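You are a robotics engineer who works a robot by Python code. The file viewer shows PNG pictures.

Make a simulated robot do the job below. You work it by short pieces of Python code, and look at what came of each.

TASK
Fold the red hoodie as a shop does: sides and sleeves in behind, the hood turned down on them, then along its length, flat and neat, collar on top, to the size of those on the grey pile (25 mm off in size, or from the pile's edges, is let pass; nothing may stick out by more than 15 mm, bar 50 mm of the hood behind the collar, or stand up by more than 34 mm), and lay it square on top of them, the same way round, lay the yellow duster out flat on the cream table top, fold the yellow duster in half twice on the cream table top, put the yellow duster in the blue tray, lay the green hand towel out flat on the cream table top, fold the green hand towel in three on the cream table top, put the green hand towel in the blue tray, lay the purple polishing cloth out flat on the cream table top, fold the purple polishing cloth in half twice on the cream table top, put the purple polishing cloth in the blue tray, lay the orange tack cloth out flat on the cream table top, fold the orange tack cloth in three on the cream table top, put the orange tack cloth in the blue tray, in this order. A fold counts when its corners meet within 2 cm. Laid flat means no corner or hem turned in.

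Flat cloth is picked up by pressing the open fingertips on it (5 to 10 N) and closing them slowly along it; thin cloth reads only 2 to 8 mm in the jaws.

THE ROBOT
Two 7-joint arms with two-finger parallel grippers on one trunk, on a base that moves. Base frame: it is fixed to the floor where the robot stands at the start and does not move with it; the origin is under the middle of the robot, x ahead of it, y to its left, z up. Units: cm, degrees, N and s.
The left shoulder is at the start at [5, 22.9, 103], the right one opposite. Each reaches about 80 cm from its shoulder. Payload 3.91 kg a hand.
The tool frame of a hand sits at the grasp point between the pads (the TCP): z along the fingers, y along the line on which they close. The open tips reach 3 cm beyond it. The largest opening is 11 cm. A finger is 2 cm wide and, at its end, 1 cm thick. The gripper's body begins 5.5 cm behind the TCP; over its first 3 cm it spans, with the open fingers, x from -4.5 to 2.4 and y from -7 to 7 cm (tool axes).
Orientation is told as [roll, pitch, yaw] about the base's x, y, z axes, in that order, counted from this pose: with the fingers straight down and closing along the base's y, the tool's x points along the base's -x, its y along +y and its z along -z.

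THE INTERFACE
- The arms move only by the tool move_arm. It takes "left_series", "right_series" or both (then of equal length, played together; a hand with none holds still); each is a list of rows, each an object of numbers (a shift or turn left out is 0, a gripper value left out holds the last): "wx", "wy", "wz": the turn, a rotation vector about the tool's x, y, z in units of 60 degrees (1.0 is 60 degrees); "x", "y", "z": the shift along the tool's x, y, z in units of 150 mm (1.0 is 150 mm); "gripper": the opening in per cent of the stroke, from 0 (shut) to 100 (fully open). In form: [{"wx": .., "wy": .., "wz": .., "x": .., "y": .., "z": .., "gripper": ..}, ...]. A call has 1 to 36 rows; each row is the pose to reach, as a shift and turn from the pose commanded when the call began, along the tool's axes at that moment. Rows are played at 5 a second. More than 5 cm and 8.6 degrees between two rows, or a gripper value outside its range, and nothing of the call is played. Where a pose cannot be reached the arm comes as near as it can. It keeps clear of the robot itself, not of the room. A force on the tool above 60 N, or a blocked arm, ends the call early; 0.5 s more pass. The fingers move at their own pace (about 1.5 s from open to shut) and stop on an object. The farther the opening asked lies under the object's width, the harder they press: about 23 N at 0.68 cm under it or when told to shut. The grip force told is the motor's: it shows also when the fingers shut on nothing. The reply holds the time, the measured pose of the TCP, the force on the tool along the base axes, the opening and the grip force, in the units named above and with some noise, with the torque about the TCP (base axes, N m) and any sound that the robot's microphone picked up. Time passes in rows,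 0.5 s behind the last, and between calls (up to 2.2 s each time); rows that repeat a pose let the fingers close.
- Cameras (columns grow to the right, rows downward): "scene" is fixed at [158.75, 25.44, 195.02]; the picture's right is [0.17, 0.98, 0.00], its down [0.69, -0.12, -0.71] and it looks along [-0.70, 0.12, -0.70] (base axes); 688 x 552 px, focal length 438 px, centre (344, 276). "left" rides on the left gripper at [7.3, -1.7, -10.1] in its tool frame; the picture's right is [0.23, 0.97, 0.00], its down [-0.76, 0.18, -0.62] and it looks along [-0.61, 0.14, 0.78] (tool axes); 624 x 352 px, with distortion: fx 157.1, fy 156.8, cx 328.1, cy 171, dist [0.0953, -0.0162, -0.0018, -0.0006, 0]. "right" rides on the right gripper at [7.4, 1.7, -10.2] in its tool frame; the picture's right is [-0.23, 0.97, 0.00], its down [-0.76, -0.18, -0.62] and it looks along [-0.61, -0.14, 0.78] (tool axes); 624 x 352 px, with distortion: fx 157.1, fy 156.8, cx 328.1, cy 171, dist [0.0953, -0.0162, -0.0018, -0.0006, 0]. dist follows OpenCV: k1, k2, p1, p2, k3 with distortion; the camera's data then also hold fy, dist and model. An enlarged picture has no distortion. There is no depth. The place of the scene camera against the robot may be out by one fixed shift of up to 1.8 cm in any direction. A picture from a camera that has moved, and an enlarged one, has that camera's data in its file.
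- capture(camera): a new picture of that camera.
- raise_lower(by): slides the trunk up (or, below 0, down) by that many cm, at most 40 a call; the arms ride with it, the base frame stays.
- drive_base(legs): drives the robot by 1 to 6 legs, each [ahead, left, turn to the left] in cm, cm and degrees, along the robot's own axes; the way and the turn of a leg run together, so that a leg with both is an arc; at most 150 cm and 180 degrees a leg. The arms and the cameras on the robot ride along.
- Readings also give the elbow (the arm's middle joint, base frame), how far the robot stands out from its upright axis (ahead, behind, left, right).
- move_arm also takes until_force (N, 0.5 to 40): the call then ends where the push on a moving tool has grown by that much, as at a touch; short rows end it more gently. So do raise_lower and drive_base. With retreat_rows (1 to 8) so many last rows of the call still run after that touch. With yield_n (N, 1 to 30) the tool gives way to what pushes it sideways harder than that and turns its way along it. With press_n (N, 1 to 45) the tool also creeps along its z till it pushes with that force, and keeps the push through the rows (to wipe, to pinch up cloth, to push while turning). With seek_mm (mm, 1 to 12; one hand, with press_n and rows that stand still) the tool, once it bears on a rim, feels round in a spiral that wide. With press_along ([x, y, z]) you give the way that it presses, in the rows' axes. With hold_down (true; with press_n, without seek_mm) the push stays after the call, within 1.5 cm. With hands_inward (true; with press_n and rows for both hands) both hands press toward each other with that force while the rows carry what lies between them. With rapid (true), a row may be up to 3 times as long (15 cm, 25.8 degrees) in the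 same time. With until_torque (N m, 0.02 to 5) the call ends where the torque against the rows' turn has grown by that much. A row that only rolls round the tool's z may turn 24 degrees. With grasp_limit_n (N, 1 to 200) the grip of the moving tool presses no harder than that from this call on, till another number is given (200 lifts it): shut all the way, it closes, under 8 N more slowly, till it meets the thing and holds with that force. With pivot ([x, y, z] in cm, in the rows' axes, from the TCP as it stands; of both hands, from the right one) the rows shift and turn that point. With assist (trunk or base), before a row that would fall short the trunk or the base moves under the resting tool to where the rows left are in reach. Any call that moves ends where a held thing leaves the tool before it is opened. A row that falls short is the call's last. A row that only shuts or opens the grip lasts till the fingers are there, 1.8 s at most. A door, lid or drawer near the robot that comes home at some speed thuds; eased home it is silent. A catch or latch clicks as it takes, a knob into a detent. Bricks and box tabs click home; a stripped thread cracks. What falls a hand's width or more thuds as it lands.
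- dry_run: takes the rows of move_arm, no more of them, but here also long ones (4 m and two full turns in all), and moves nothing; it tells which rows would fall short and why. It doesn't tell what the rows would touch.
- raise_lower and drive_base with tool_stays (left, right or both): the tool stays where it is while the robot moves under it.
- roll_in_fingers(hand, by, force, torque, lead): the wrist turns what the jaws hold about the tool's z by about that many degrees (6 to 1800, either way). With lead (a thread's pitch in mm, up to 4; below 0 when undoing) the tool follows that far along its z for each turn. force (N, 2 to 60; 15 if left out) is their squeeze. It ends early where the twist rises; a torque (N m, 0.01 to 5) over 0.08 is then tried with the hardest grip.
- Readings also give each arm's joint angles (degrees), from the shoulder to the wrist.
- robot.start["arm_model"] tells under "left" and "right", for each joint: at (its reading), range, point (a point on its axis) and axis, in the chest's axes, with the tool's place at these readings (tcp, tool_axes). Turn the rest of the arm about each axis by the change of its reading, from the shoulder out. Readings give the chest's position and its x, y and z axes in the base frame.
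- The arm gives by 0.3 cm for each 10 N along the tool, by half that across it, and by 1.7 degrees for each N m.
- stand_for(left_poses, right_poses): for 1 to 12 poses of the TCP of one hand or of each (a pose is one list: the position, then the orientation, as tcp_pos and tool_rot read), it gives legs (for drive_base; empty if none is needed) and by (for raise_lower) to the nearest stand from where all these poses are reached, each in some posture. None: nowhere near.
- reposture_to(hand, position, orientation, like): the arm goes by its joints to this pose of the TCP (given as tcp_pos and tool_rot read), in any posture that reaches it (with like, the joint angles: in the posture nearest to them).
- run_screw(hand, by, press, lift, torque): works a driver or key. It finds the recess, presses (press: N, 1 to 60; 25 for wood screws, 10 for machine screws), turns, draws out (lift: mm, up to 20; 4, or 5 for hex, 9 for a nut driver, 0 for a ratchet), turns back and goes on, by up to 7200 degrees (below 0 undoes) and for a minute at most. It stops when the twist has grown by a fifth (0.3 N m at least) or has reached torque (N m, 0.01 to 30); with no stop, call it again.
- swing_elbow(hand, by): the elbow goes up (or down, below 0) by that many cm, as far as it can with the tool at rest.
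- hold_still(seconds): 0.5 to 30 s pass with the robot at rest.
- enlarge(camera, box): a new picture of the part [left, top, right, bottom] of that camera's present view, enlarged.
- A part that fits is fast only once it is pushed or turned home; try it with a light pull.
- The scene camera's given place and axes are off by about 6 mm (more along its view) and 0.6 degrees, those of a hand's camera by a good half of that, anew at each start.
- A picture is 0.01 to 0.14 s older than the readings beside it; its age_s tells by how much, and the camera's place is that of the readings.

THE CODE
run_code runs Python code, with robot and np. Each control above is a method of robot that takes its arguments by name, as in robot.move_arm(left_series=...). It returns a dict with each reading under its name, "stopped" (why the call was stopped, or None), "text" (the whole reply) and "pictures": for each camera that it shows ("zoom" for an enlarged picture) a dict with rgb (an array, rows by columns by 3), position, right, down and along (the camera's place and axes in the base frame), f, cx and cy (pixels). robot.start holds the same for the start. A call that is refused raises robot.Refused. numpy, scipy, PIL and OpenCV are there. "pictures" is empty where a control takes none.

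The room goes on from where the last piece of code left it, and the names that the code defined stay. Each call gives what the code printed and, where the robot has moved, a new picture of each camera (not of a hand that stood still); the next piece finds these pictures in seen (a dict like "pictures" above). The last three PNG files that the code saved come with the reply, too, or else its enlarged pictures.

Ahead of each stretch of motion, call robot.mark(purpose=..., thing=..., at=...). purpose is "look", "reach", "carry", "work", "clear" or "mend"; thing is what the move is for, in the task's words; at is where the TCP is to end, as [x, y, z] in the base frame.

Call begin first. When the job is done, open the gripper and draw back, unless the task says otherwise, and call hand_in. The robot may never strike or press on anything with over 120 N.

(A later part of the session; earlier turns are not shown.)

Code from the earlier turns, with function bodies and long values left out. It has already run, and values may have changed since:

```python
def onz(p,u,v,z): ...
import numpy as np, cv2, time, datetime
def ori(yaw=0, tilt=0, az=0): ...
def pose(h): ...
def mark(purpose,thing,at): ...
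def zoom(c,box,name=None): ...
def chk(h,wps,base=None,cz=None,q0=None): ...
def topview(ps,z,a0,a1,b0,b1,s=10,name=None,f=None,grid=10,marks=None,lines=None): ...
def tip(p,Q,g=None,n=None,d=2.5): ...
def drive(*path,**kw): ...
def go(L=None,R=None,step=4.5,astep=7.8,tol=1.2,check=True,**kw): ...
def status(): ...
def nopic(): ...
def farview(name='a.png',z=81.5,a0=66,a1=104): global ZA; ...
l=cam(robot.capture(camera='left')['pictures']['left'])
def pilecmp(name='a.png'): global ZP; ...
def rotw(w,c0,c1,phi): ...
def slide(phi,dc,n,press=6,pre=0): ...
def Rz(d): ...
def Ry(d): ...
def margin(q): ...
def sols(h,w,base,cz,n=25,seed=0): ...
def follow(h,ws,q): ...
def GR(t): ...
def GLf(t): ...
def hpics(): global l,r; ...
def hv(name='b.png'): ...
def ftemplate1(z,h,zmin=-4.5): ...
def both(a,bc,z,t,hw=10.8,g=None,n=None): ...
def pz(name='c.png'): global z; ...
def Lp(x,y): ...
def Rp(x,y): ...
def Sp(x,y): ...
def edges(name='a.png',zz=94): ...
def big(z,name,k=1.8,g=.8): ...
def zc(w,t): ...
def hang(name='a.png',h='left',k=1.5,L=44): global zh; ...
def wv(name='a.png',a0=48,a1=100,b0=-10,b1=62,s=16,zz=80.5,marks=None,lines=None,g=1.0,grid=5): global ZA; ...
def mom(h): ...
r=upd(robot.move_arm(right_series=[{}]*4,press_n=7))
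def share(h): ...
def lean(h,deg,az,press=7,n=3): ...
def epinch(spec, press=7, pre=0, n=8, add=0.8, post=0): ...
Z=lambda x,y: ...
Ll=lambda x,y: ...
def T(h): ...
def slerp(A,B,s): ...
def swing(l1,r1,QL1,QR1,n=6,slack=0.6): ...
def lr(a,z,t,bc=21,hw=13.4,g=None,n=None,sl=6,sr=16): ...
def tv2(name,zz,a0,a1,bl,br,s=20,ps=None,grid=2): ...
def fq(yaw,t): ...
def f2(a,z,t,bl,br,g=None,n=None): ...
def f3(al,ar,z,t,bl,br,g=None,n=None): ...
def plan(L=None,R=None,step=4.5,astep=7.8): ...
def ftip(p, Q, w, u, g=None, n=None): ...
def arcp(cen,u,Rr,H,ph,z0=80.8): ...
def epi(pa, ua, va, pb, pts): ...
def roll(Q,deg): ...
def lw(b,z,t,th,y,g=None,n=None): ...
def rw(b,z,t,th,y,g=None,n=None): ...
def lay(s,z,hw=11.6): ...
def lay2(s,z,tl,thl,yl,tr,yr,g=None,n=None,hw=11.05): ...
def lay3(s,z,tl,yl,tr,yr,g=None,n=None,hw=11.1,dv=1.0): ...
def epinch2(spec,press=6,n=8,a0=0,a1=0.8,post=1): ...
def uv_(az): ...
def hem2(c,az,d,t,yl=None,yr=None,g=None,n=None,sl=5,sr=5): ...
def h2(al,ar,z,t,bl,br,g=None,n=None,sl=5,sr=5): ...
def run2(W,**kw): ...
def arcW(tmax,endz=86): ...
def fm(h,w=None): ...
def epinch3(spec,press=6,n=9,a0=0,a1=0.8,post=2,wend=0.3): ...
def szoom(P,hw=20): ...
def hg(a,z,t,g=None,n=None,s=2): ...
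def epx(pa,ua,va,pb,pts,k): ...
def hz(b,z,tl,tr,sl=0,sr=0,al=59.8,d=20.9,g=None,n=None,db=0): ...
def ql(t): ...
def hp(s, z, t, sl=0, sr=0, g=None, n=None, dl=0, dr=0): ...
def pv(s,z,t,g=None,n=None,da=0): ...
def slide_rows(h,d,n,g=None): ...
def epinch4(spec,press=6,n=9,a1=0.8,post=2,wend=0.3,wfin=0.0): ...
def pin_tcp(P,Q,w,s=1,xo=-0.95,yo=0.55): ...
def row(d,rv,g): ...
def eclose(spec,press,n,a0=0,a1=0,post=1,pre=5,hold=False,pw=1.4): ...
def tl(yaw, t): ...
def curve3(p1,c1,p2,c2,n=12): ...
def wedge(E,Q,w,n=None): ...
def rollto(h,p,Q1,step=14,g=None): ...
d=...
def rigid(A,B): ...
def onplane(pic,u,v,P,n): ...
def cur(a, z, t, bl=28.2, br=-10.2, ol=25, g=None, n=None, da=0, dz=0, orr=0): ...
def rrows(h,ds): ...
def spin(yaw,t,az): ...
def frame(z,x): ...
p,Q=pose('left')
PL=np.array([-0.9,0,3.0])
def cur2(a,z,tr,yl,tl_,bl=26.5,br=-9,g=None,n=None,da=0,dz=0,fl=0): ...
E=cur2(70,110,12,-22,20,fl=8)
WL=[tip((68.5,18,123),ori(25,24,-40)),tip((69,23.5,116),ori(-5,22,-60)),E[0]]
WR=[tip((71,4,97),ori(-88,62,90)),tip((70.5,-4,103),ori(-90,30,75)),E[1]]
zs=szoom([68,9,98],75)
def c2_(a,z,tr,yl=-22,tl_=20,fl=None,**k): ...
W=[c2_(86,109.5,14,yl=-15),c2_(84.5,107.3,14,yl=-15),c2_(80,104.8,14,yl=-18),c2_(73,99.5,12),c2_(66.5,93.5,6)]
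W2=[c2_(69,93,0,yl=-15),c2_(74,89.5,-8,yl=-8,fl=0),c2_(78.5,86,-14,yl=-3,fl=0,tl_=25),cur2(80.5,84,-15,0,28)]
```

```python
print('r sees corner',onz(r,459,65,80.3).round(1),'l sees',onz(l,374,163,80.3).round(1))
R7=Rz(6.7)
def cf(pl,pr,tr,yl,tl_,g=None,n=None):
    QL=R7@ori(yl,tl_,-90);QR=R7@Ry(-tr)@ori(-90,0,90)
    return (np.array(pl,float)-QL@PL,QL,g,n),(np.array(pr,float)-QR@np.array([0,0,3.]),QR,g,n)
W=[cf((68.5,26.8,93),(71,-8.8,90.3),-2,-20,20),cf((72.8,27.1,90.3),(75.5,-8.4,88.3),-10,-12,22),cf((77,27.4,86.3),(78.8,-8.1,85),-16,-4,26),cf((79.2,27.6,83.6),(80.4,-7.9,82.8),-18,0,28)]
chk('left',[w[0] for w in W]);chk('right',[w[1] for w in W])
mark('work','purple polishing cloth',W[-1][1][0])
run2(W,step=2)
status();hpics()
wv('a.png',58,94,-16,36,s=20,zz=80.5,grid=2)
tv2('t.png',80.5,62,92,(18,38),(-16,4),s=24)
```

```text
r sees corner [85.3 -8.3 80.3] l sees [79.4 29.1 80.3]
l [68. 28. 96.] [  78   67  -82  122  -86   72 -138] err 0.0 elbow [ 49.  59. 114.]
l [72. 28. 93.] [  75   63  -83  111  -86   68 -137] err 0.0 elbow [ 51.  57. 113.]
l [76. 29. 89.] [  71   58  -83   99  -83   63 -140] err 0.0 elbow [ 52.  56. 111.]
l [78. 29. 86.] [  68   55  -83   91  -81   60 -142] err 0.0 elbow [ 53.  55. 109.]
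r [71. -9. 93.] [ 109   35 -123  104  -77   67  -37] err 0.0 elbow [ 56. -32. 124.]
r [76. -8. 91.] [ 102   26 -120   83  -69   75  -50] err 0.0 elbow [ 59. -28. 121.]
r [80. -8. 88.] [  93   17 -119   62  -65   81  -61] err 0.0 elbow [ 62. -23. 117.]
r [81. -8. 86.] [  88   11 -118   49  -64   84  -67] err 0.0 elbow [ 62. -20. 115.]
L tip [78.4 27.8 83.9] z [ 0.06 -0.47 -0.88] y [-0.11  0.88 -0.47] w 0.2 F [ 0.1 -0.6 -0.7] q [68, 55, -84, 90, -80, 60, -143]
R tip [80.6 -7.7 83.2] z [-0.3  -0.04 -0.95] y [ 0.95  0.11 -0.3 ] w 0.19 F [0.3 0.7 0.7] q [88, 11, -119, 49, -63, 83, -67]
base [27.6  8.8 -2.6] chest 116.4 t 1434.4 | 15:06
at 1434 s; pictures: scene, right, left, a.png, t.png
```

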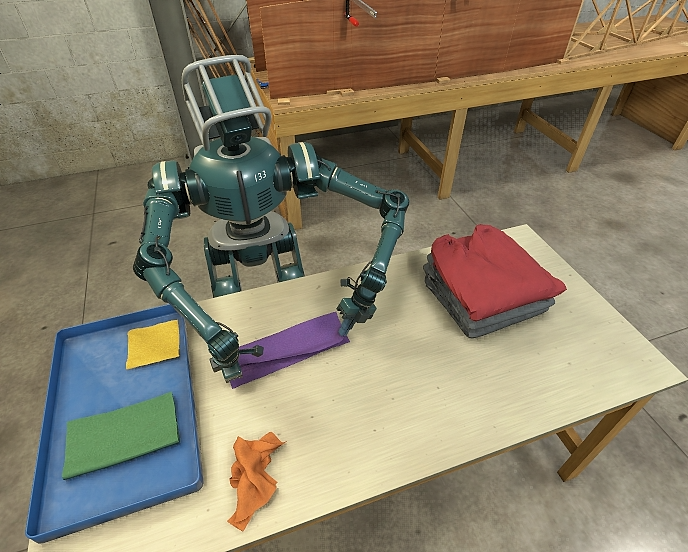

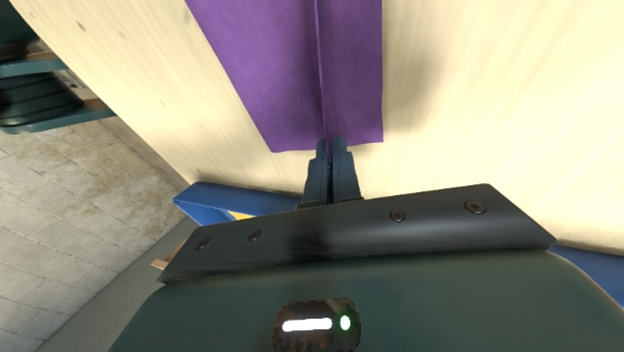

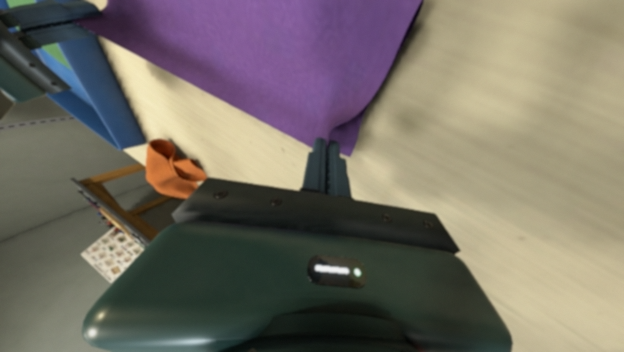

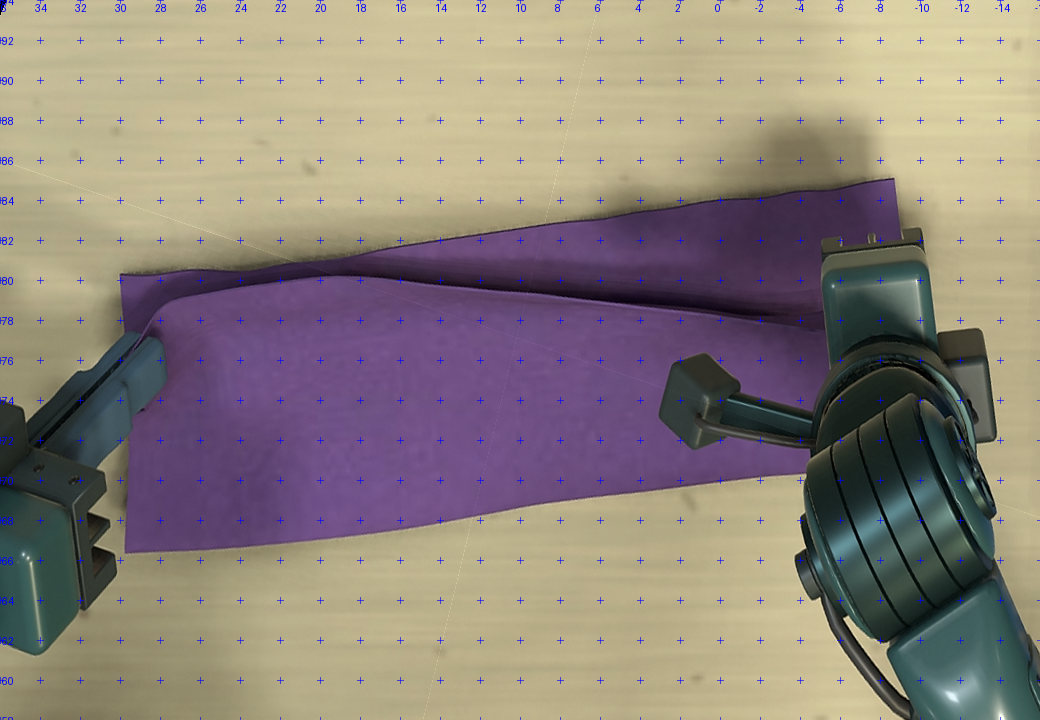

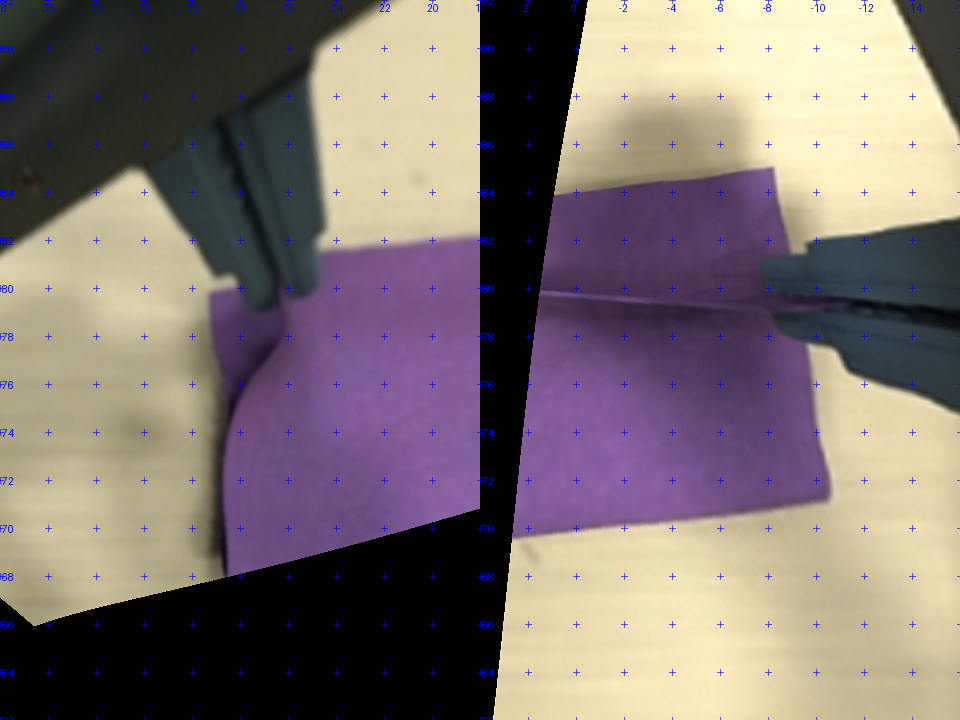

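```python
W=[cf((79.7,27.2,81.5),(81.8,-7.7,81.4),-20,0,32)]
run2(W,step=1.2)
pl,Ql=pose('left');pr,Qr=pose('right')
# open with the lower finger fixed
dl=Ql[:,1]*(1 if Ql[2,1]>0 else -1);dr=Qr[:,1]*(1 if Qr[2,1]>0 else -1)
go(L=[(pl+dl*0.7,Ql,1.8,3)],R=[(pr+dr*0.7,Qr,1.8,3)])
status();hpics()
wv('a.png',58,94,-16,36,s=20,zz=80.5,grid=2)
big(zoom('left',[250,60,420,190]),'l.png',1,0.8);big(zoom('right',[250,60,420,190]),'r.png',1,0.8)
```

```text
L tip [78.8 26.7 82.3] z [ 0.06 -0.53 -0.85] y [-0.09  0.84 -0.53] w 1.79 F [ 0.2  0.5 -0.3] q [64, 53, -82, 87, -77, 56, -148]
R tip [81.3 -7.9 82.2] z [-0.34 -0.04 -0.94] y [ 0.93  0.12 -0.34] w 1.79 F [-0.3  0.2 -0.6] q [84, 6, -119, 36, -63, 88, -73]
base [27.6  8.8 -2.6] chest 116.4 t 1436.1 | 15:06
at 1436 s; pictures: scene, right, left, a.png, l.png, r.png
```

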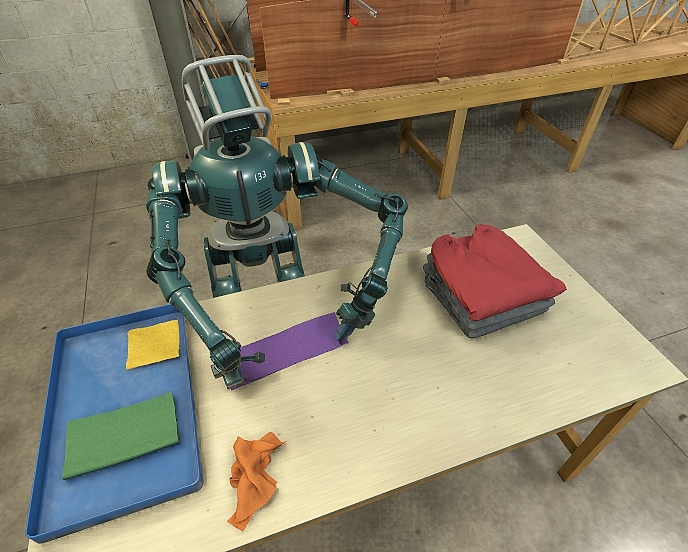

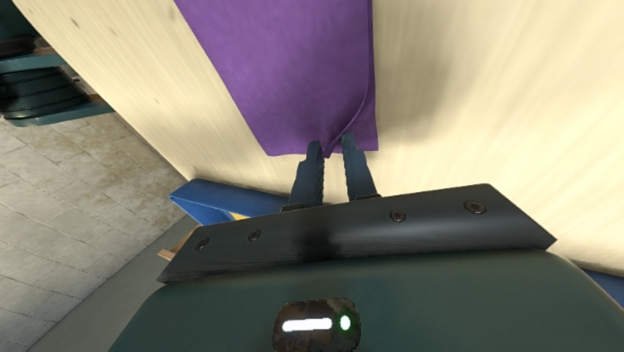

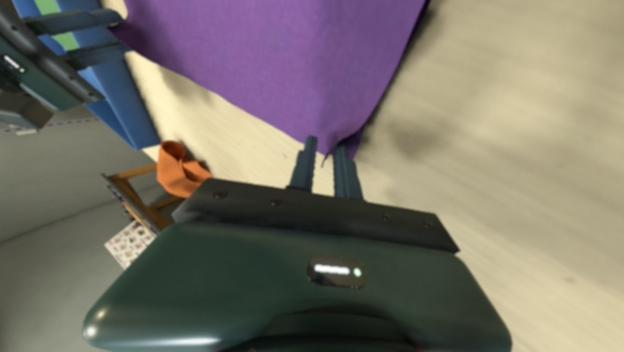

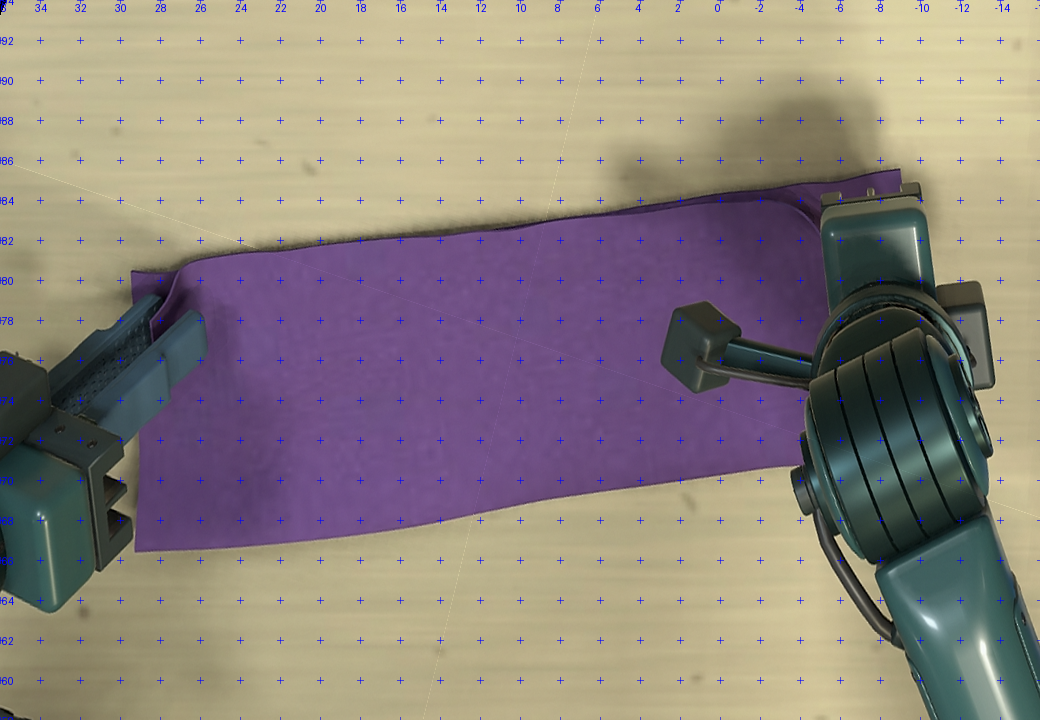

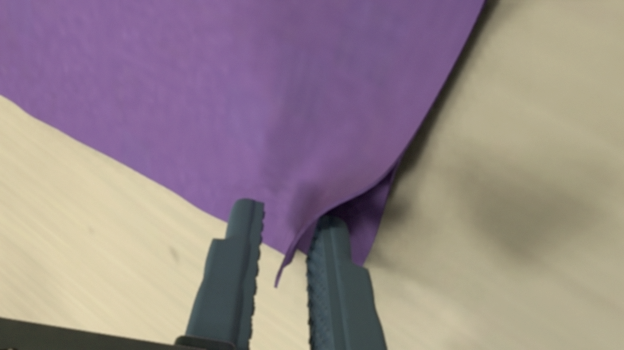

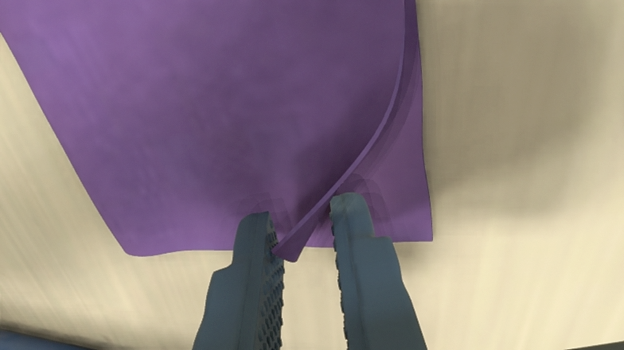

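```python
mark('clear','purple polishing cloth',[86,-7,92])
def t3(p,Q,g=None,n=None): return (np.array(p,float)-3*Q[:,2],Q,g,n)
QRf=lambda t:R7@Ry(-t)@ori(-90,0,90)
QLf=lambda t:R7@ori(0,t,-90)
WL=[t3((78.9,28.1,81.6),QLf(20),2.0),t3((78.8,29.6,81.15),QLf(8),2.0),t3((78.6,31.6,81.0),QLf(2),2.0),t3((78.5,32.3,83.5),QLf(2)),t3((77,33,89),QLf(6))]
WR=[t3((83,-7.7,81.4),QRf(-10),2.0),t3((84.9,-7.5,81.05),QRf(-2),2.0),t3((87.3,-7.3,81.0),QRf(5),2.0),t3((88,-7.2,83.5),QRf(8)),t3((85,-8,89),QRf(8))]
go(L=WL,R=WR,step=1.3,astep=6)
status();hpics()
wv('a.png',58,94,-16,36,s=20,zz=80.5,grid=2)
big(zoom('left',[220,20,400,160]),'l.png',1,0.8);big(zoom('right',[220,20,400,160]),'r.png',1,0.8)
```

```text
L tip [77.  33.1 89.4] z [ 0.01 -0.1  -0.99] y [-0.12  0.99 -0.1 ] w 2.02 F [0.8 0.2 0. ] q [83, 55, -91, 96, -90, 79, -130]
R tip [84.9 -8.  89.6] z [ 0.13  0.02 -0.99] y [0.98 0.11 0.13] w 2.02 F [-0.4  0.1 -0.3] q [103, 22, -123, 74, -74, 61, -52]
base [27.6  8.8 -2.6] chest 116.56 t 1439.7 | 15:07
at 1440 s; pictures: scene, right, left, a.png, l.png, r.png
```

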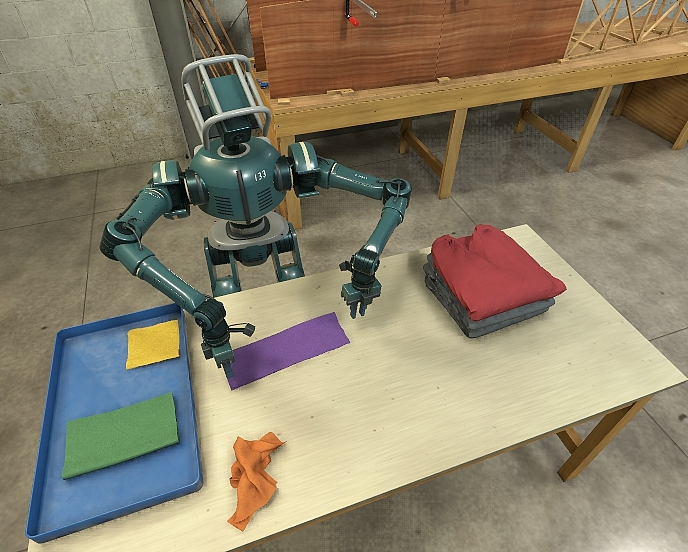

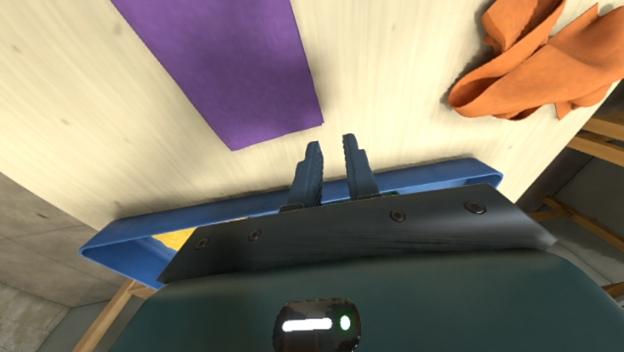

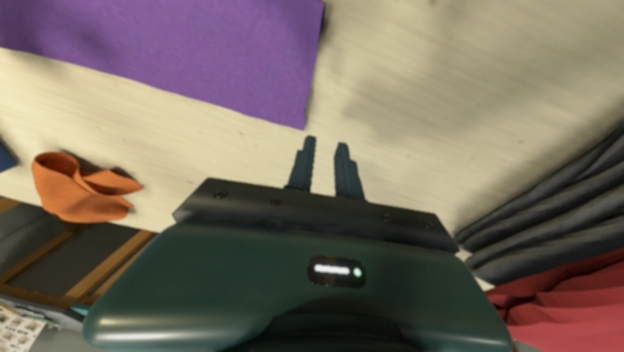

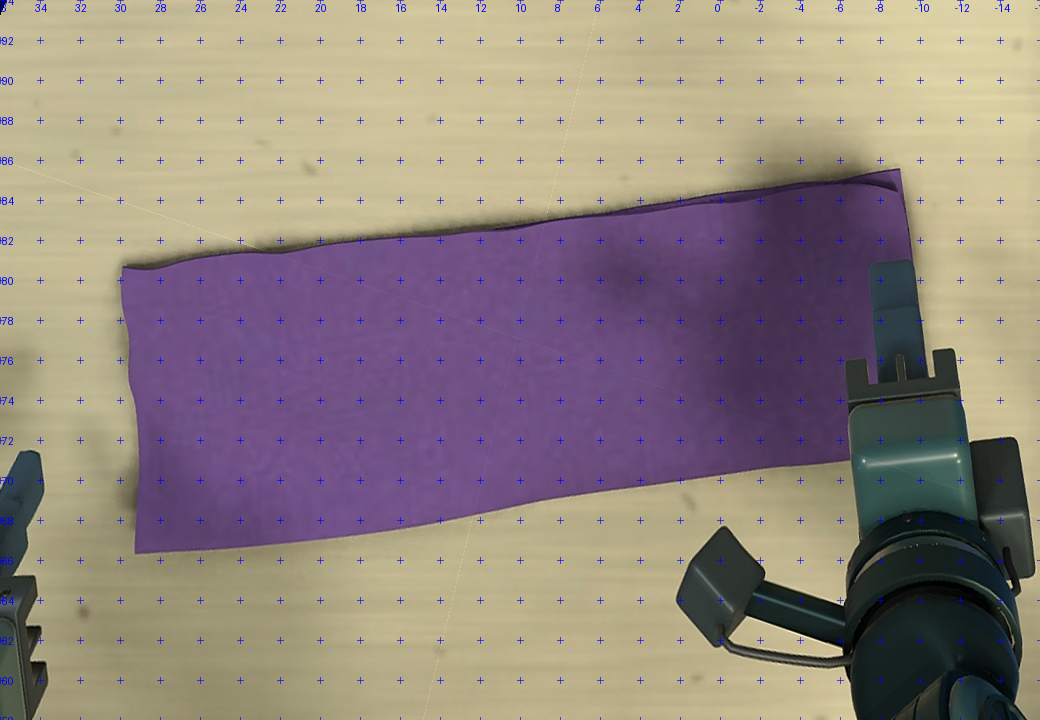

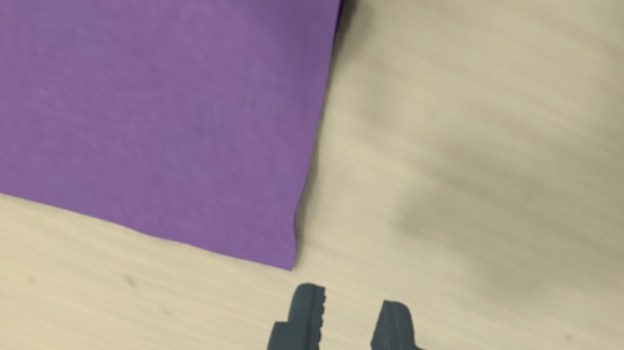

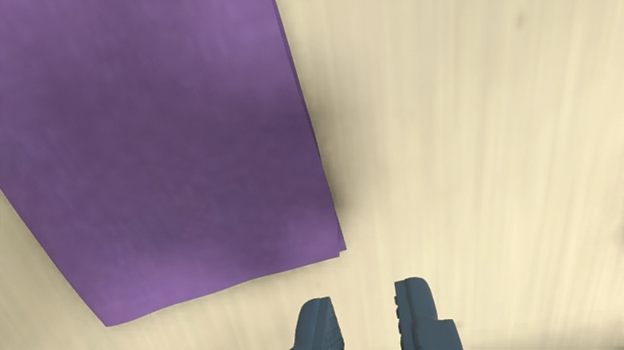

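```python
mark('reach','purple polishing cloth',[73.8,27.6,83.5])
drive([27.6,17,0])
def regtex(show=False,hands=('l','r'),box=(50,110,-18,50)):
    pass
WL=[tip((66,52,92),ori(60,25,-90),2.6)]
WR=[tip((78,14,89),ori(-140,0,0),3.5),tip((73.8,27.6,85),ori(-177,2,-87),4.1)]
chk('left',WL);chk('right',WR+[tip((73.8,27.6,81),ori(-177,2,-87)),tip((76,10,94),ori(-175,12,90)),tip((78.3,-6,82.4),ori(-174,40,96))])
go(L=WL,R=WR)
status();hpics()
wv('a.png',58,94,-16,44,s=16,zz=80.3,grid=2)
topview([r],80.3,58,94,-16,44,s=16,name='t.png',grid=2)
```

```text
l [66. 53. 94.] [  82   85  -91  106  -69   73 -103] err 0.0 elbow [ 38.  70. 116.]
r [78. 14. 92.] [ 107    6 -128   78  -62   60   19] err 0.0 elbow [ 63.  -8. 125.]
r [74. 28. 87.] [ 102  -19 -131   62  -55   60   63] err 0.0 elbow [ 61.   5. 121.]
r [74. 28. 83.] [  96  -20 -134   58  -58   58   63] err 0.0 elbow [ 62.   6. 118.]
r [76.  9. 96.] [ 116   22 -128   94  -57   53   48] err 0.0 elbow [ 60. -16. 128.]
r [78. -8. 84.] [  84   48 -115   72  -38   58   -8] err 0.0 elbow [ 55. -28. 113.]
L tip [66.  52.1 92. ] z [ 0.   -0.42 -0.91] y [-0.87  0.45 -0.21] w 2.61 F [-0.7  0.  -0.8] q [79, 84, -86, 106, -69, 74, -103]
R tip [73.7 27.6 85.2] z [ 0.   -0.03 -1.  ] y [ 0.05 -1.    0.03] w 4.1 F [ 0.2 -0.5 -0.4] q [96, -14, -120, 61, -69, 68, 67]
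base [27.7 16.7  0. ] chest 116.12 t 1444.5 | 15:08
at 1444 s; pictures: scene, right, left, a.png, t.png
```

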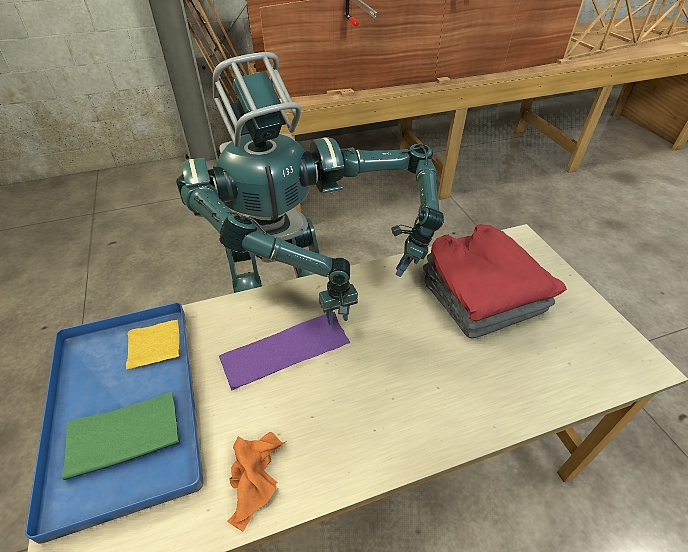

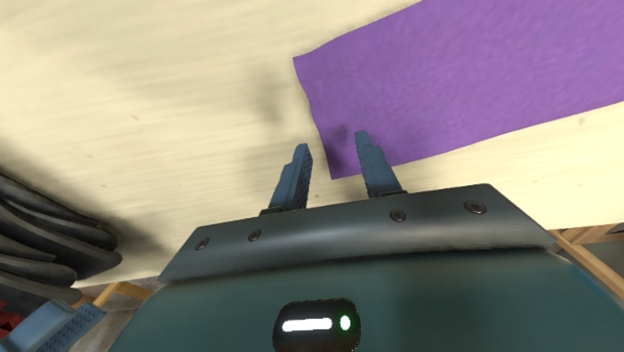

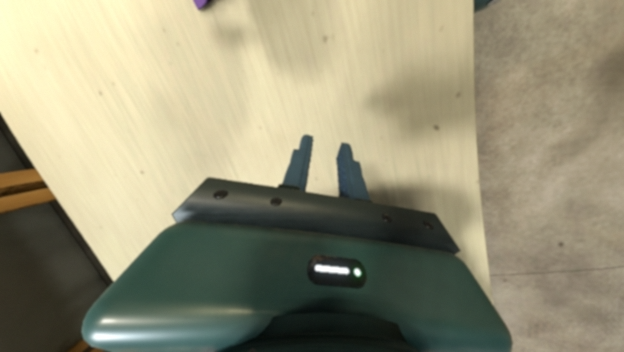

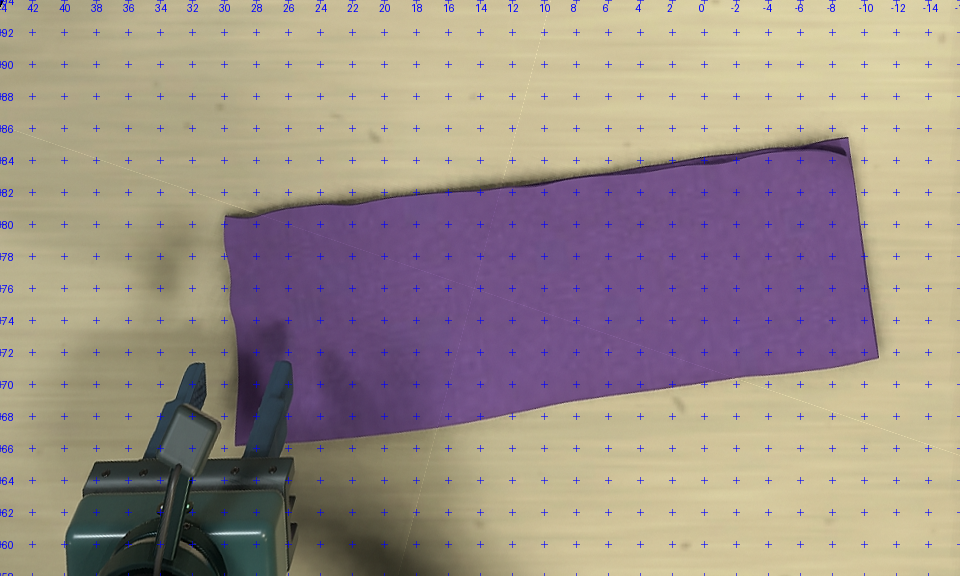

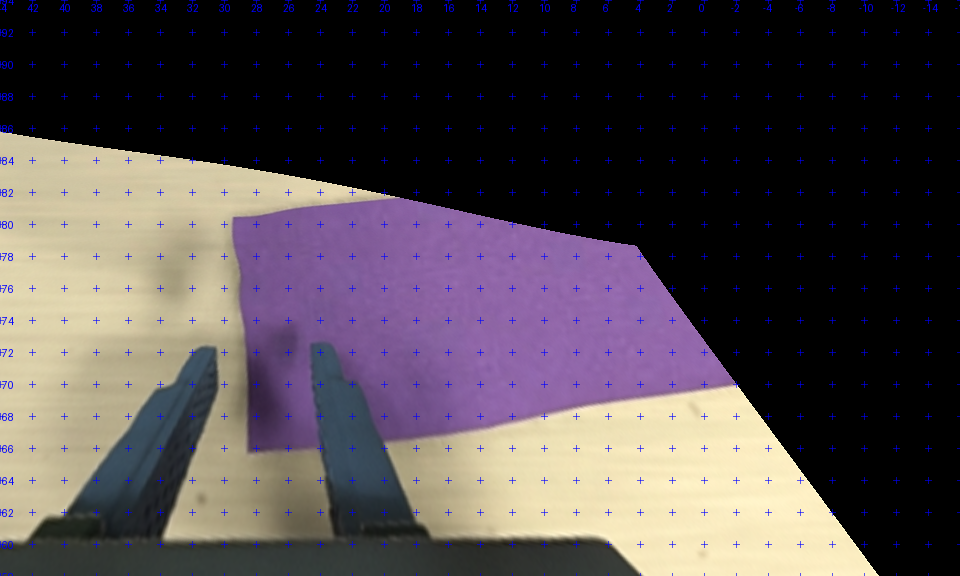

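```python
go(R=[tip((73.7,27.2,81.0),ori(-176,1.9,-86),4.2)],step=2)
u=[np.sin(np.radians(4)),-1,0]
mark('work','purple polishing cloth',[73.7,25.5,83.2])
eclose({'right':(4.2,1.4,u)},12,8,a1=2.2,pre=6,post=1,hold=True)
status();hpics()
zr=zoom('right',[230,30,420,200]);big(zr,'r.png',2,0.9)
z=szoom([74,26,82],26);big(z,'s.png',1,1.0)
```

```text
L tip [65.9 52.1 92. ] z [ 0.   -0.42 -0.91] y [-0.87  0.45 -0.21] w 2.61 F [-0.5 -0.5  0.6] q [79, 84, -87, 106, -69, 74, -103]
R tip [73.9 25.9 80.7] z [ 0.01 -0.07 -1.  ] y [ 0.07 -0.99  0.07] w 1.36 F [ 0.3  2.  10.2] q [89, -13, -120, 59, -77, 68, 66]
base [27.7 16.7  0. ] chest 116.36 t 1448.9 | 15:08
at 1449 s; pictures: scene, right, r.png, s.png
```

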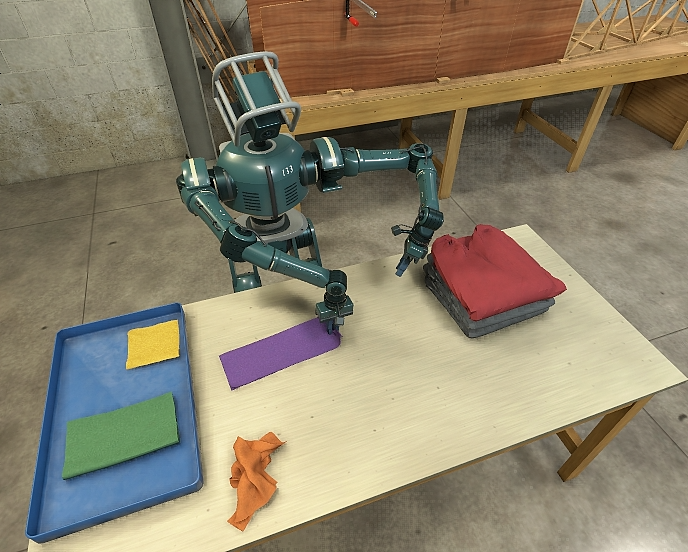

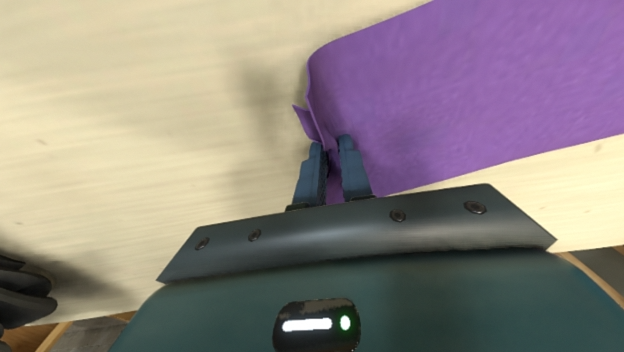

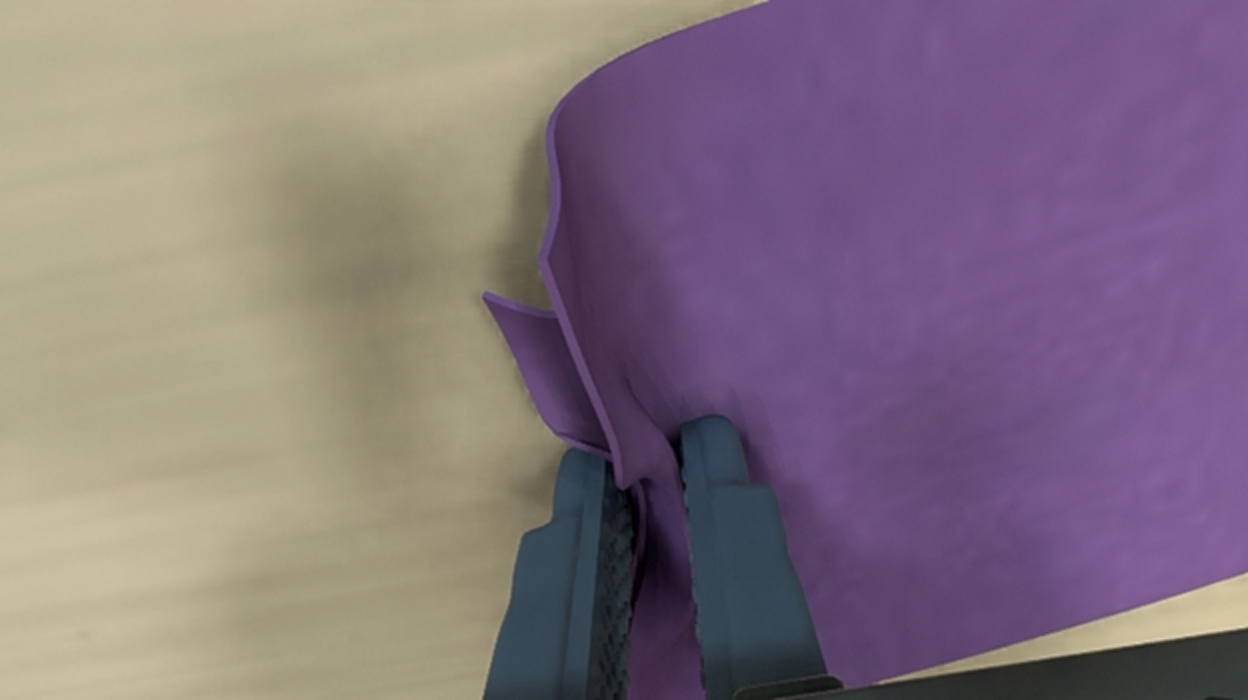

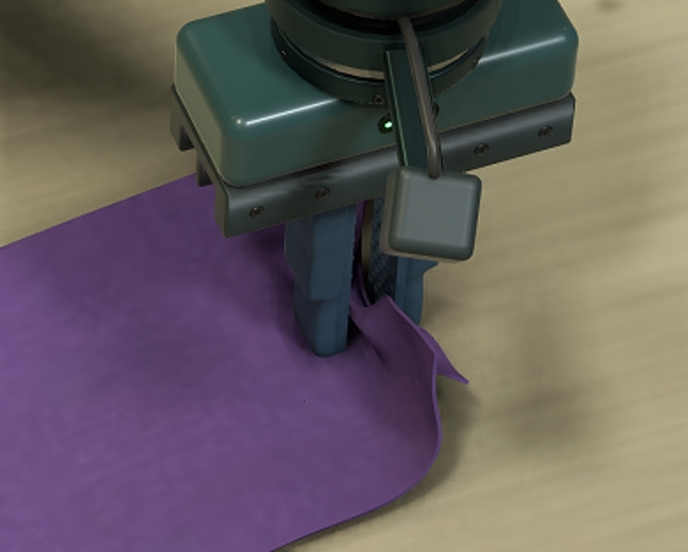

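```python
eclose({'right':(1.36,0,u)},12,4,a1=2,pre=4,post=3)
status();hpics()
zr=zoom('right',[260,50,400,200]);big(zr,'r.png',2,0.8)
z=szoom([74,26,82],22);big(z,'s.png',1,1.0)
zl=zoom('left',[130,0,280,60]);big(zl,'l.png',1,0.8)
```

```text
L tip [65.9 52.1 92. ] z [ 0.   -0.42 -0.91] y [-0.87  0.45 -0.21] w 2.61 F [-0.  -0.3 -1.5] q [79, 84, -87, 106, -69, 74, -103]
R tip [73.8 25.5 80.6] z [ 0.02 -0.1  -0.99] y [ 0.07 -0.99  0.1 ] w 0.44 F [-0.   2.7 13.2] q [89, -14, -121, 59, -77, 69, 66]
base [27.7 16.7  0. ] chest 116.36 t 1451.5 | 15:08
at 1452 s; pictures: scene, right, r.png, s.png, l.png
```

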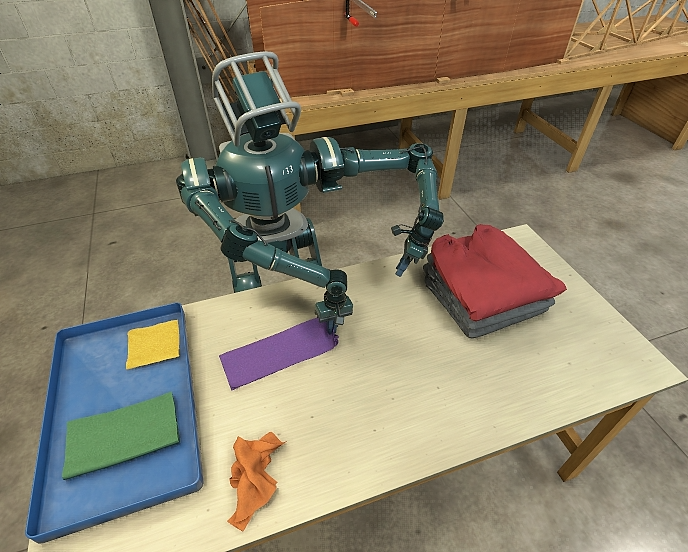

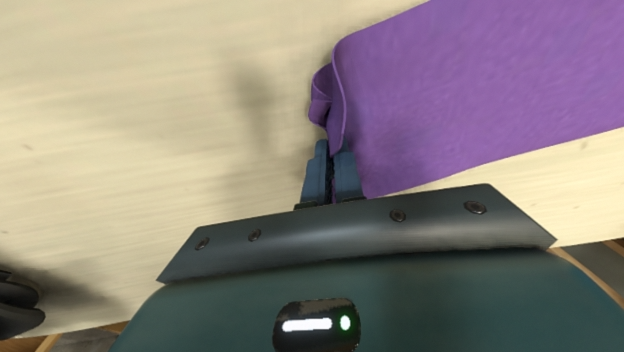

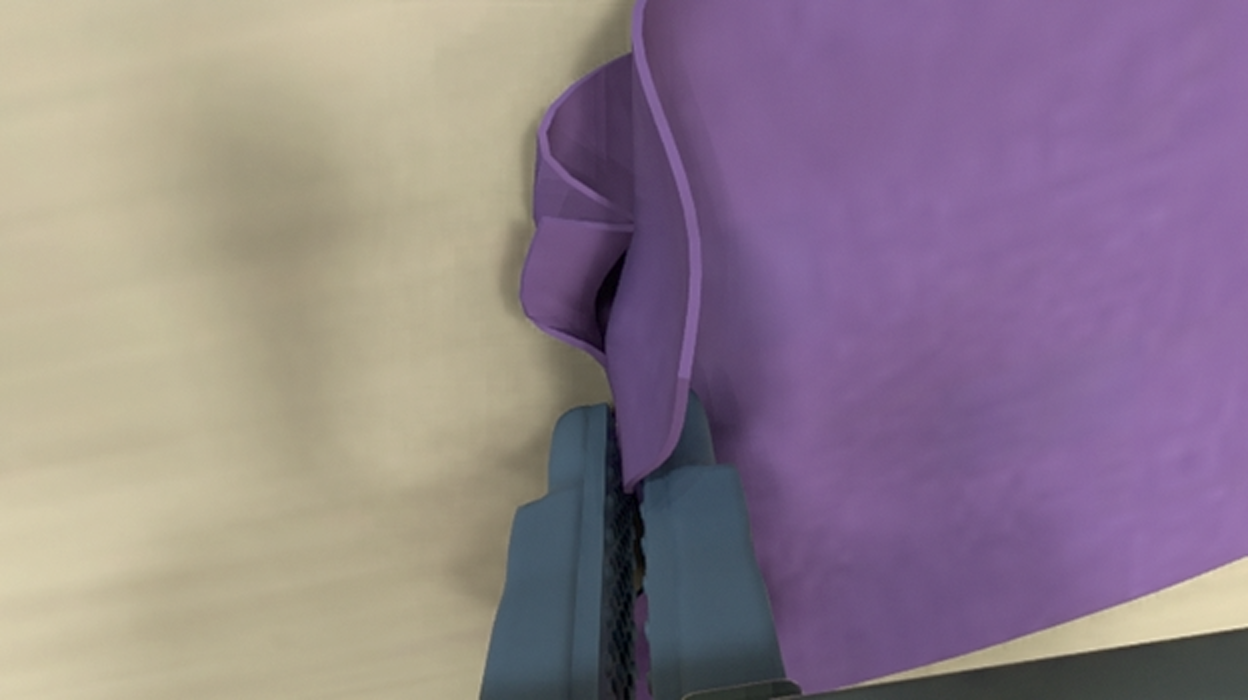

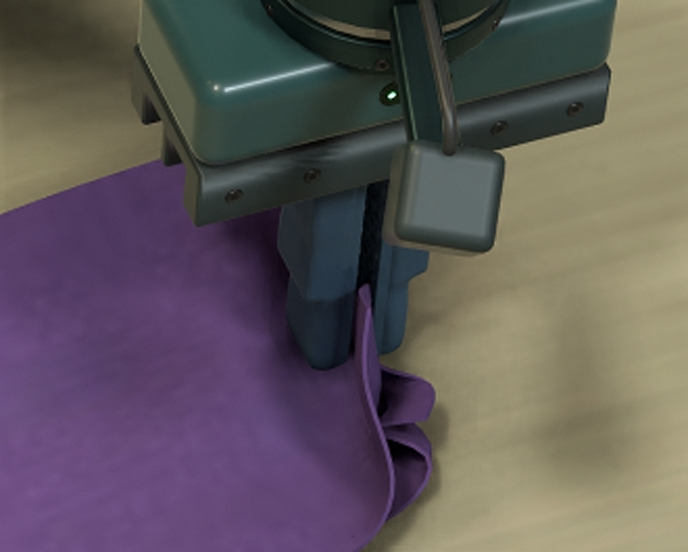

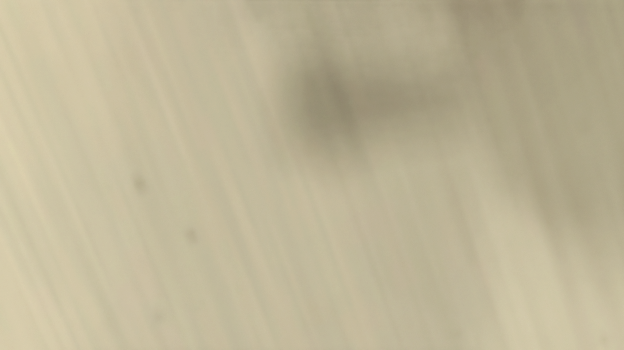

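```python
def tl2(yaw,t): # camera far side; t>0: fingers point to +b
    return ori(yaw-180,abs(t),90+yaw if t>=0 else -90+yaw)
W=[tip((73.9,24.9,84.3),tl2(4,-12)),tip((74.2,22.3,88.5),tl2(4,-12))]
go(R=W,step=2)
status();hpics()
zr=zoom('right',[240,20,420,200]);big(zr,'r.png',2,0.8)
z=szoom([74,22,86],30);big(z,'s.png',1,1.0)
big(l,'l.png',1,0.8)
```

```text
L tip [66.  52.1 92. ] z [ 0.   -0.42 -0.91] y [-0.87  0.45 -0.21] w 2.61 F [ 1.   0.2 -0.2] q [79, 84, -88, 106, -70, 73, -103]
R tip [74.3 22.  88. ] z [ 0.01 -0.21 -0.98] y [ 0.07 -0.98  0.21] w 0.33 F [-0.5  0.2 -0.1] q [96, -9, -116, 65, -77, 80, 67]
base [27.7 16.7  0. ] chest 116.99 t 1453.0 | 15:09
at 1453 s; pictures: scene, right, r.png, s.png, l.png
```

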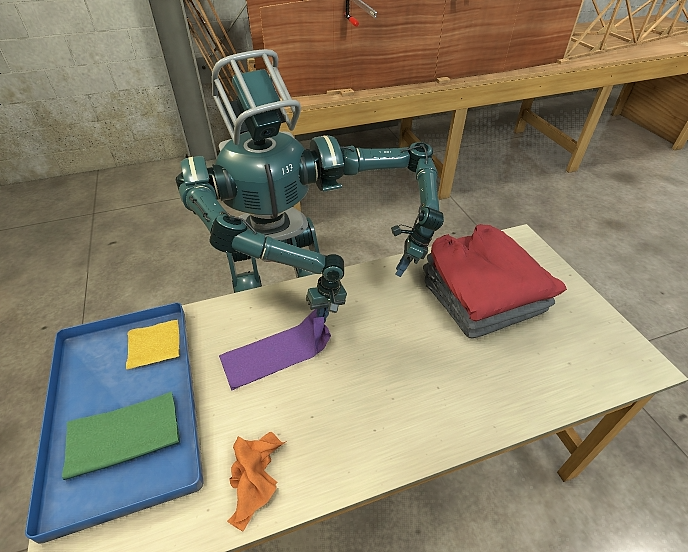

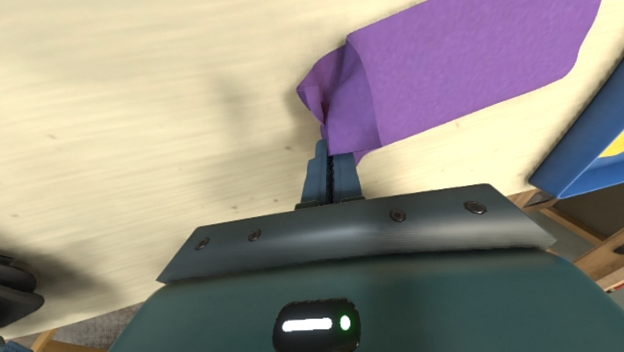

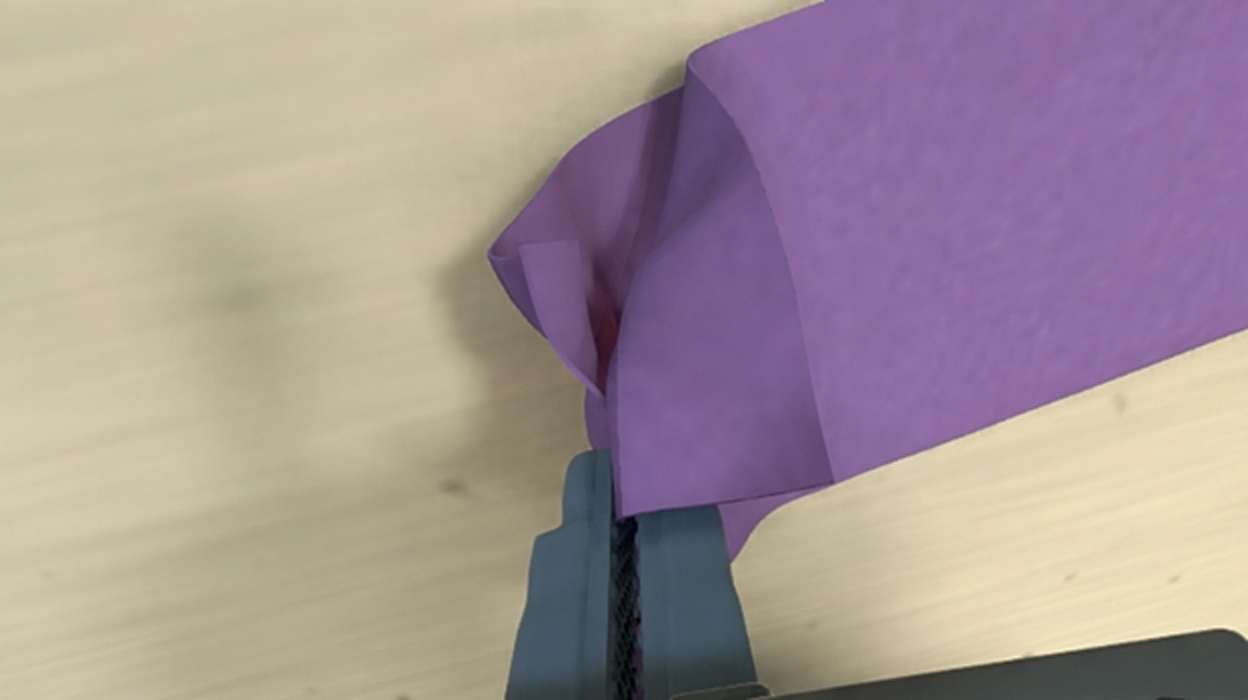

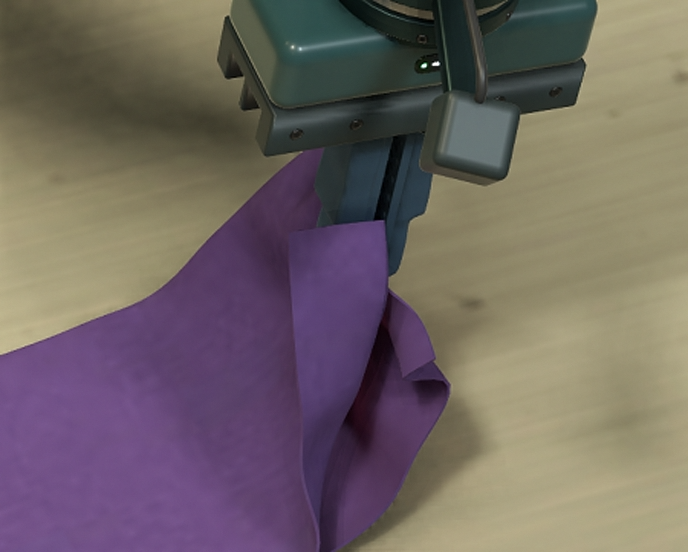

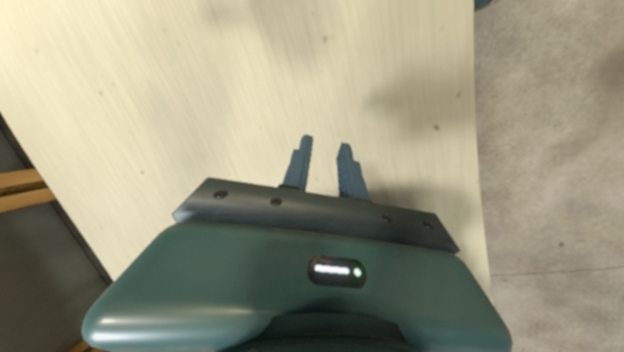

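```python
mark('mend','purple polishing cloth',[74,31,84])
W=[tip((74,24.6,84.6),tl2(4,-24)),tip((73.9,25.7,82.0),tl2(4,-34))]
go(R=W,step=1.6)
p,Q=pose('right');d=Q[:,1]*(1 if Q[2,1]>0 else -1)
go(R=[(p+d*0.9,Q,2.4,3)])
status();hpics()
zr=zoom('right',[240,20,420,200]);big(zr,'r.png',2,0.8)
z=szoom([74,26,82],26);big(z,'s.png',1,1.0)
```

```text
Traceback (most recent call last):
  File "code578", line 3, in <module>
    go(R=W,step=1.6)
    ~~^^^^^^^^^^^^^^
  File "code63", line 11, in go
    if e>0.8: raise Stop(f'{h} row {i} {p.round(1)} err {e:.1f} q {q.round()} (nothing moved)')
              ^^^^^^^^^^^^^^^^^^^^^^^^^^^^^^^^^^^^^^^^^^^^^^^^^^^^^^^^^^^^^^^^^^^^^^^^^^^^^^^^^
Stop: right row 4 [73.8 27.1 84.1] err 4.1 q [  67.  -20.  -90.   48. -126.  109.   64.] (nothing moved)
at 1453 s; pictures: none, as the robot has not moved
```

```python
W=[tip((74,24.6,84.6),tl2(4,-10)),tip((73.9,25.6,81.5),tl2(4,-10))]
chk('right',W+[tip((75,31.5,81.4),tl2(4,14))])
go(R=W,step=1.6)
p,Q=pose('right')
go(R=[(p+[0,0.4,0.15],Q,2.4,3)])
status();hpics()
zr=zoom('right',[240,20,420,200]);big(zr,'r.png',2,0.8)
z=szoom([74,26,82],26);big(z,'s.png',1,1.0)
```

```text
r [74. 25. 87.] [  92  -13 -117   61  -79   76   68] err 0.0 elbow [ 63.   3. 117.]
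r [74. 26. 84.] [  87  -16 -119   55  -80   75   67] err 0.0 elbow [ 62.   4. 115.]
r [75. 31. 84.] [  83  -10 -110   57  -79   58   60] err 0.0 elbow [ 63.   1. 112.]
L tip [66.  52.1 92. ] z [ 0.   -0.42 -0.91] y [-0.87  0.45 -0.21] w 2.61 F [-0.1 -0.4 -1.2] q [79, 84, -88, 106, -70, 73, -103]
R tip [73.8 26.2 81.8] z [ 0.01 -0.17 -0.98] y [ 0.07 -0.98  0.17] w 2.43 F [ 1.  -0.8  0.4] q [87, -18, -118, 53, -80, 76, 66]
base [27.7 16.7  0. ] chest 117.0 t 1455.5 | 15:10
at 1456 s; pictures: scene, right, r.png, s.png
```

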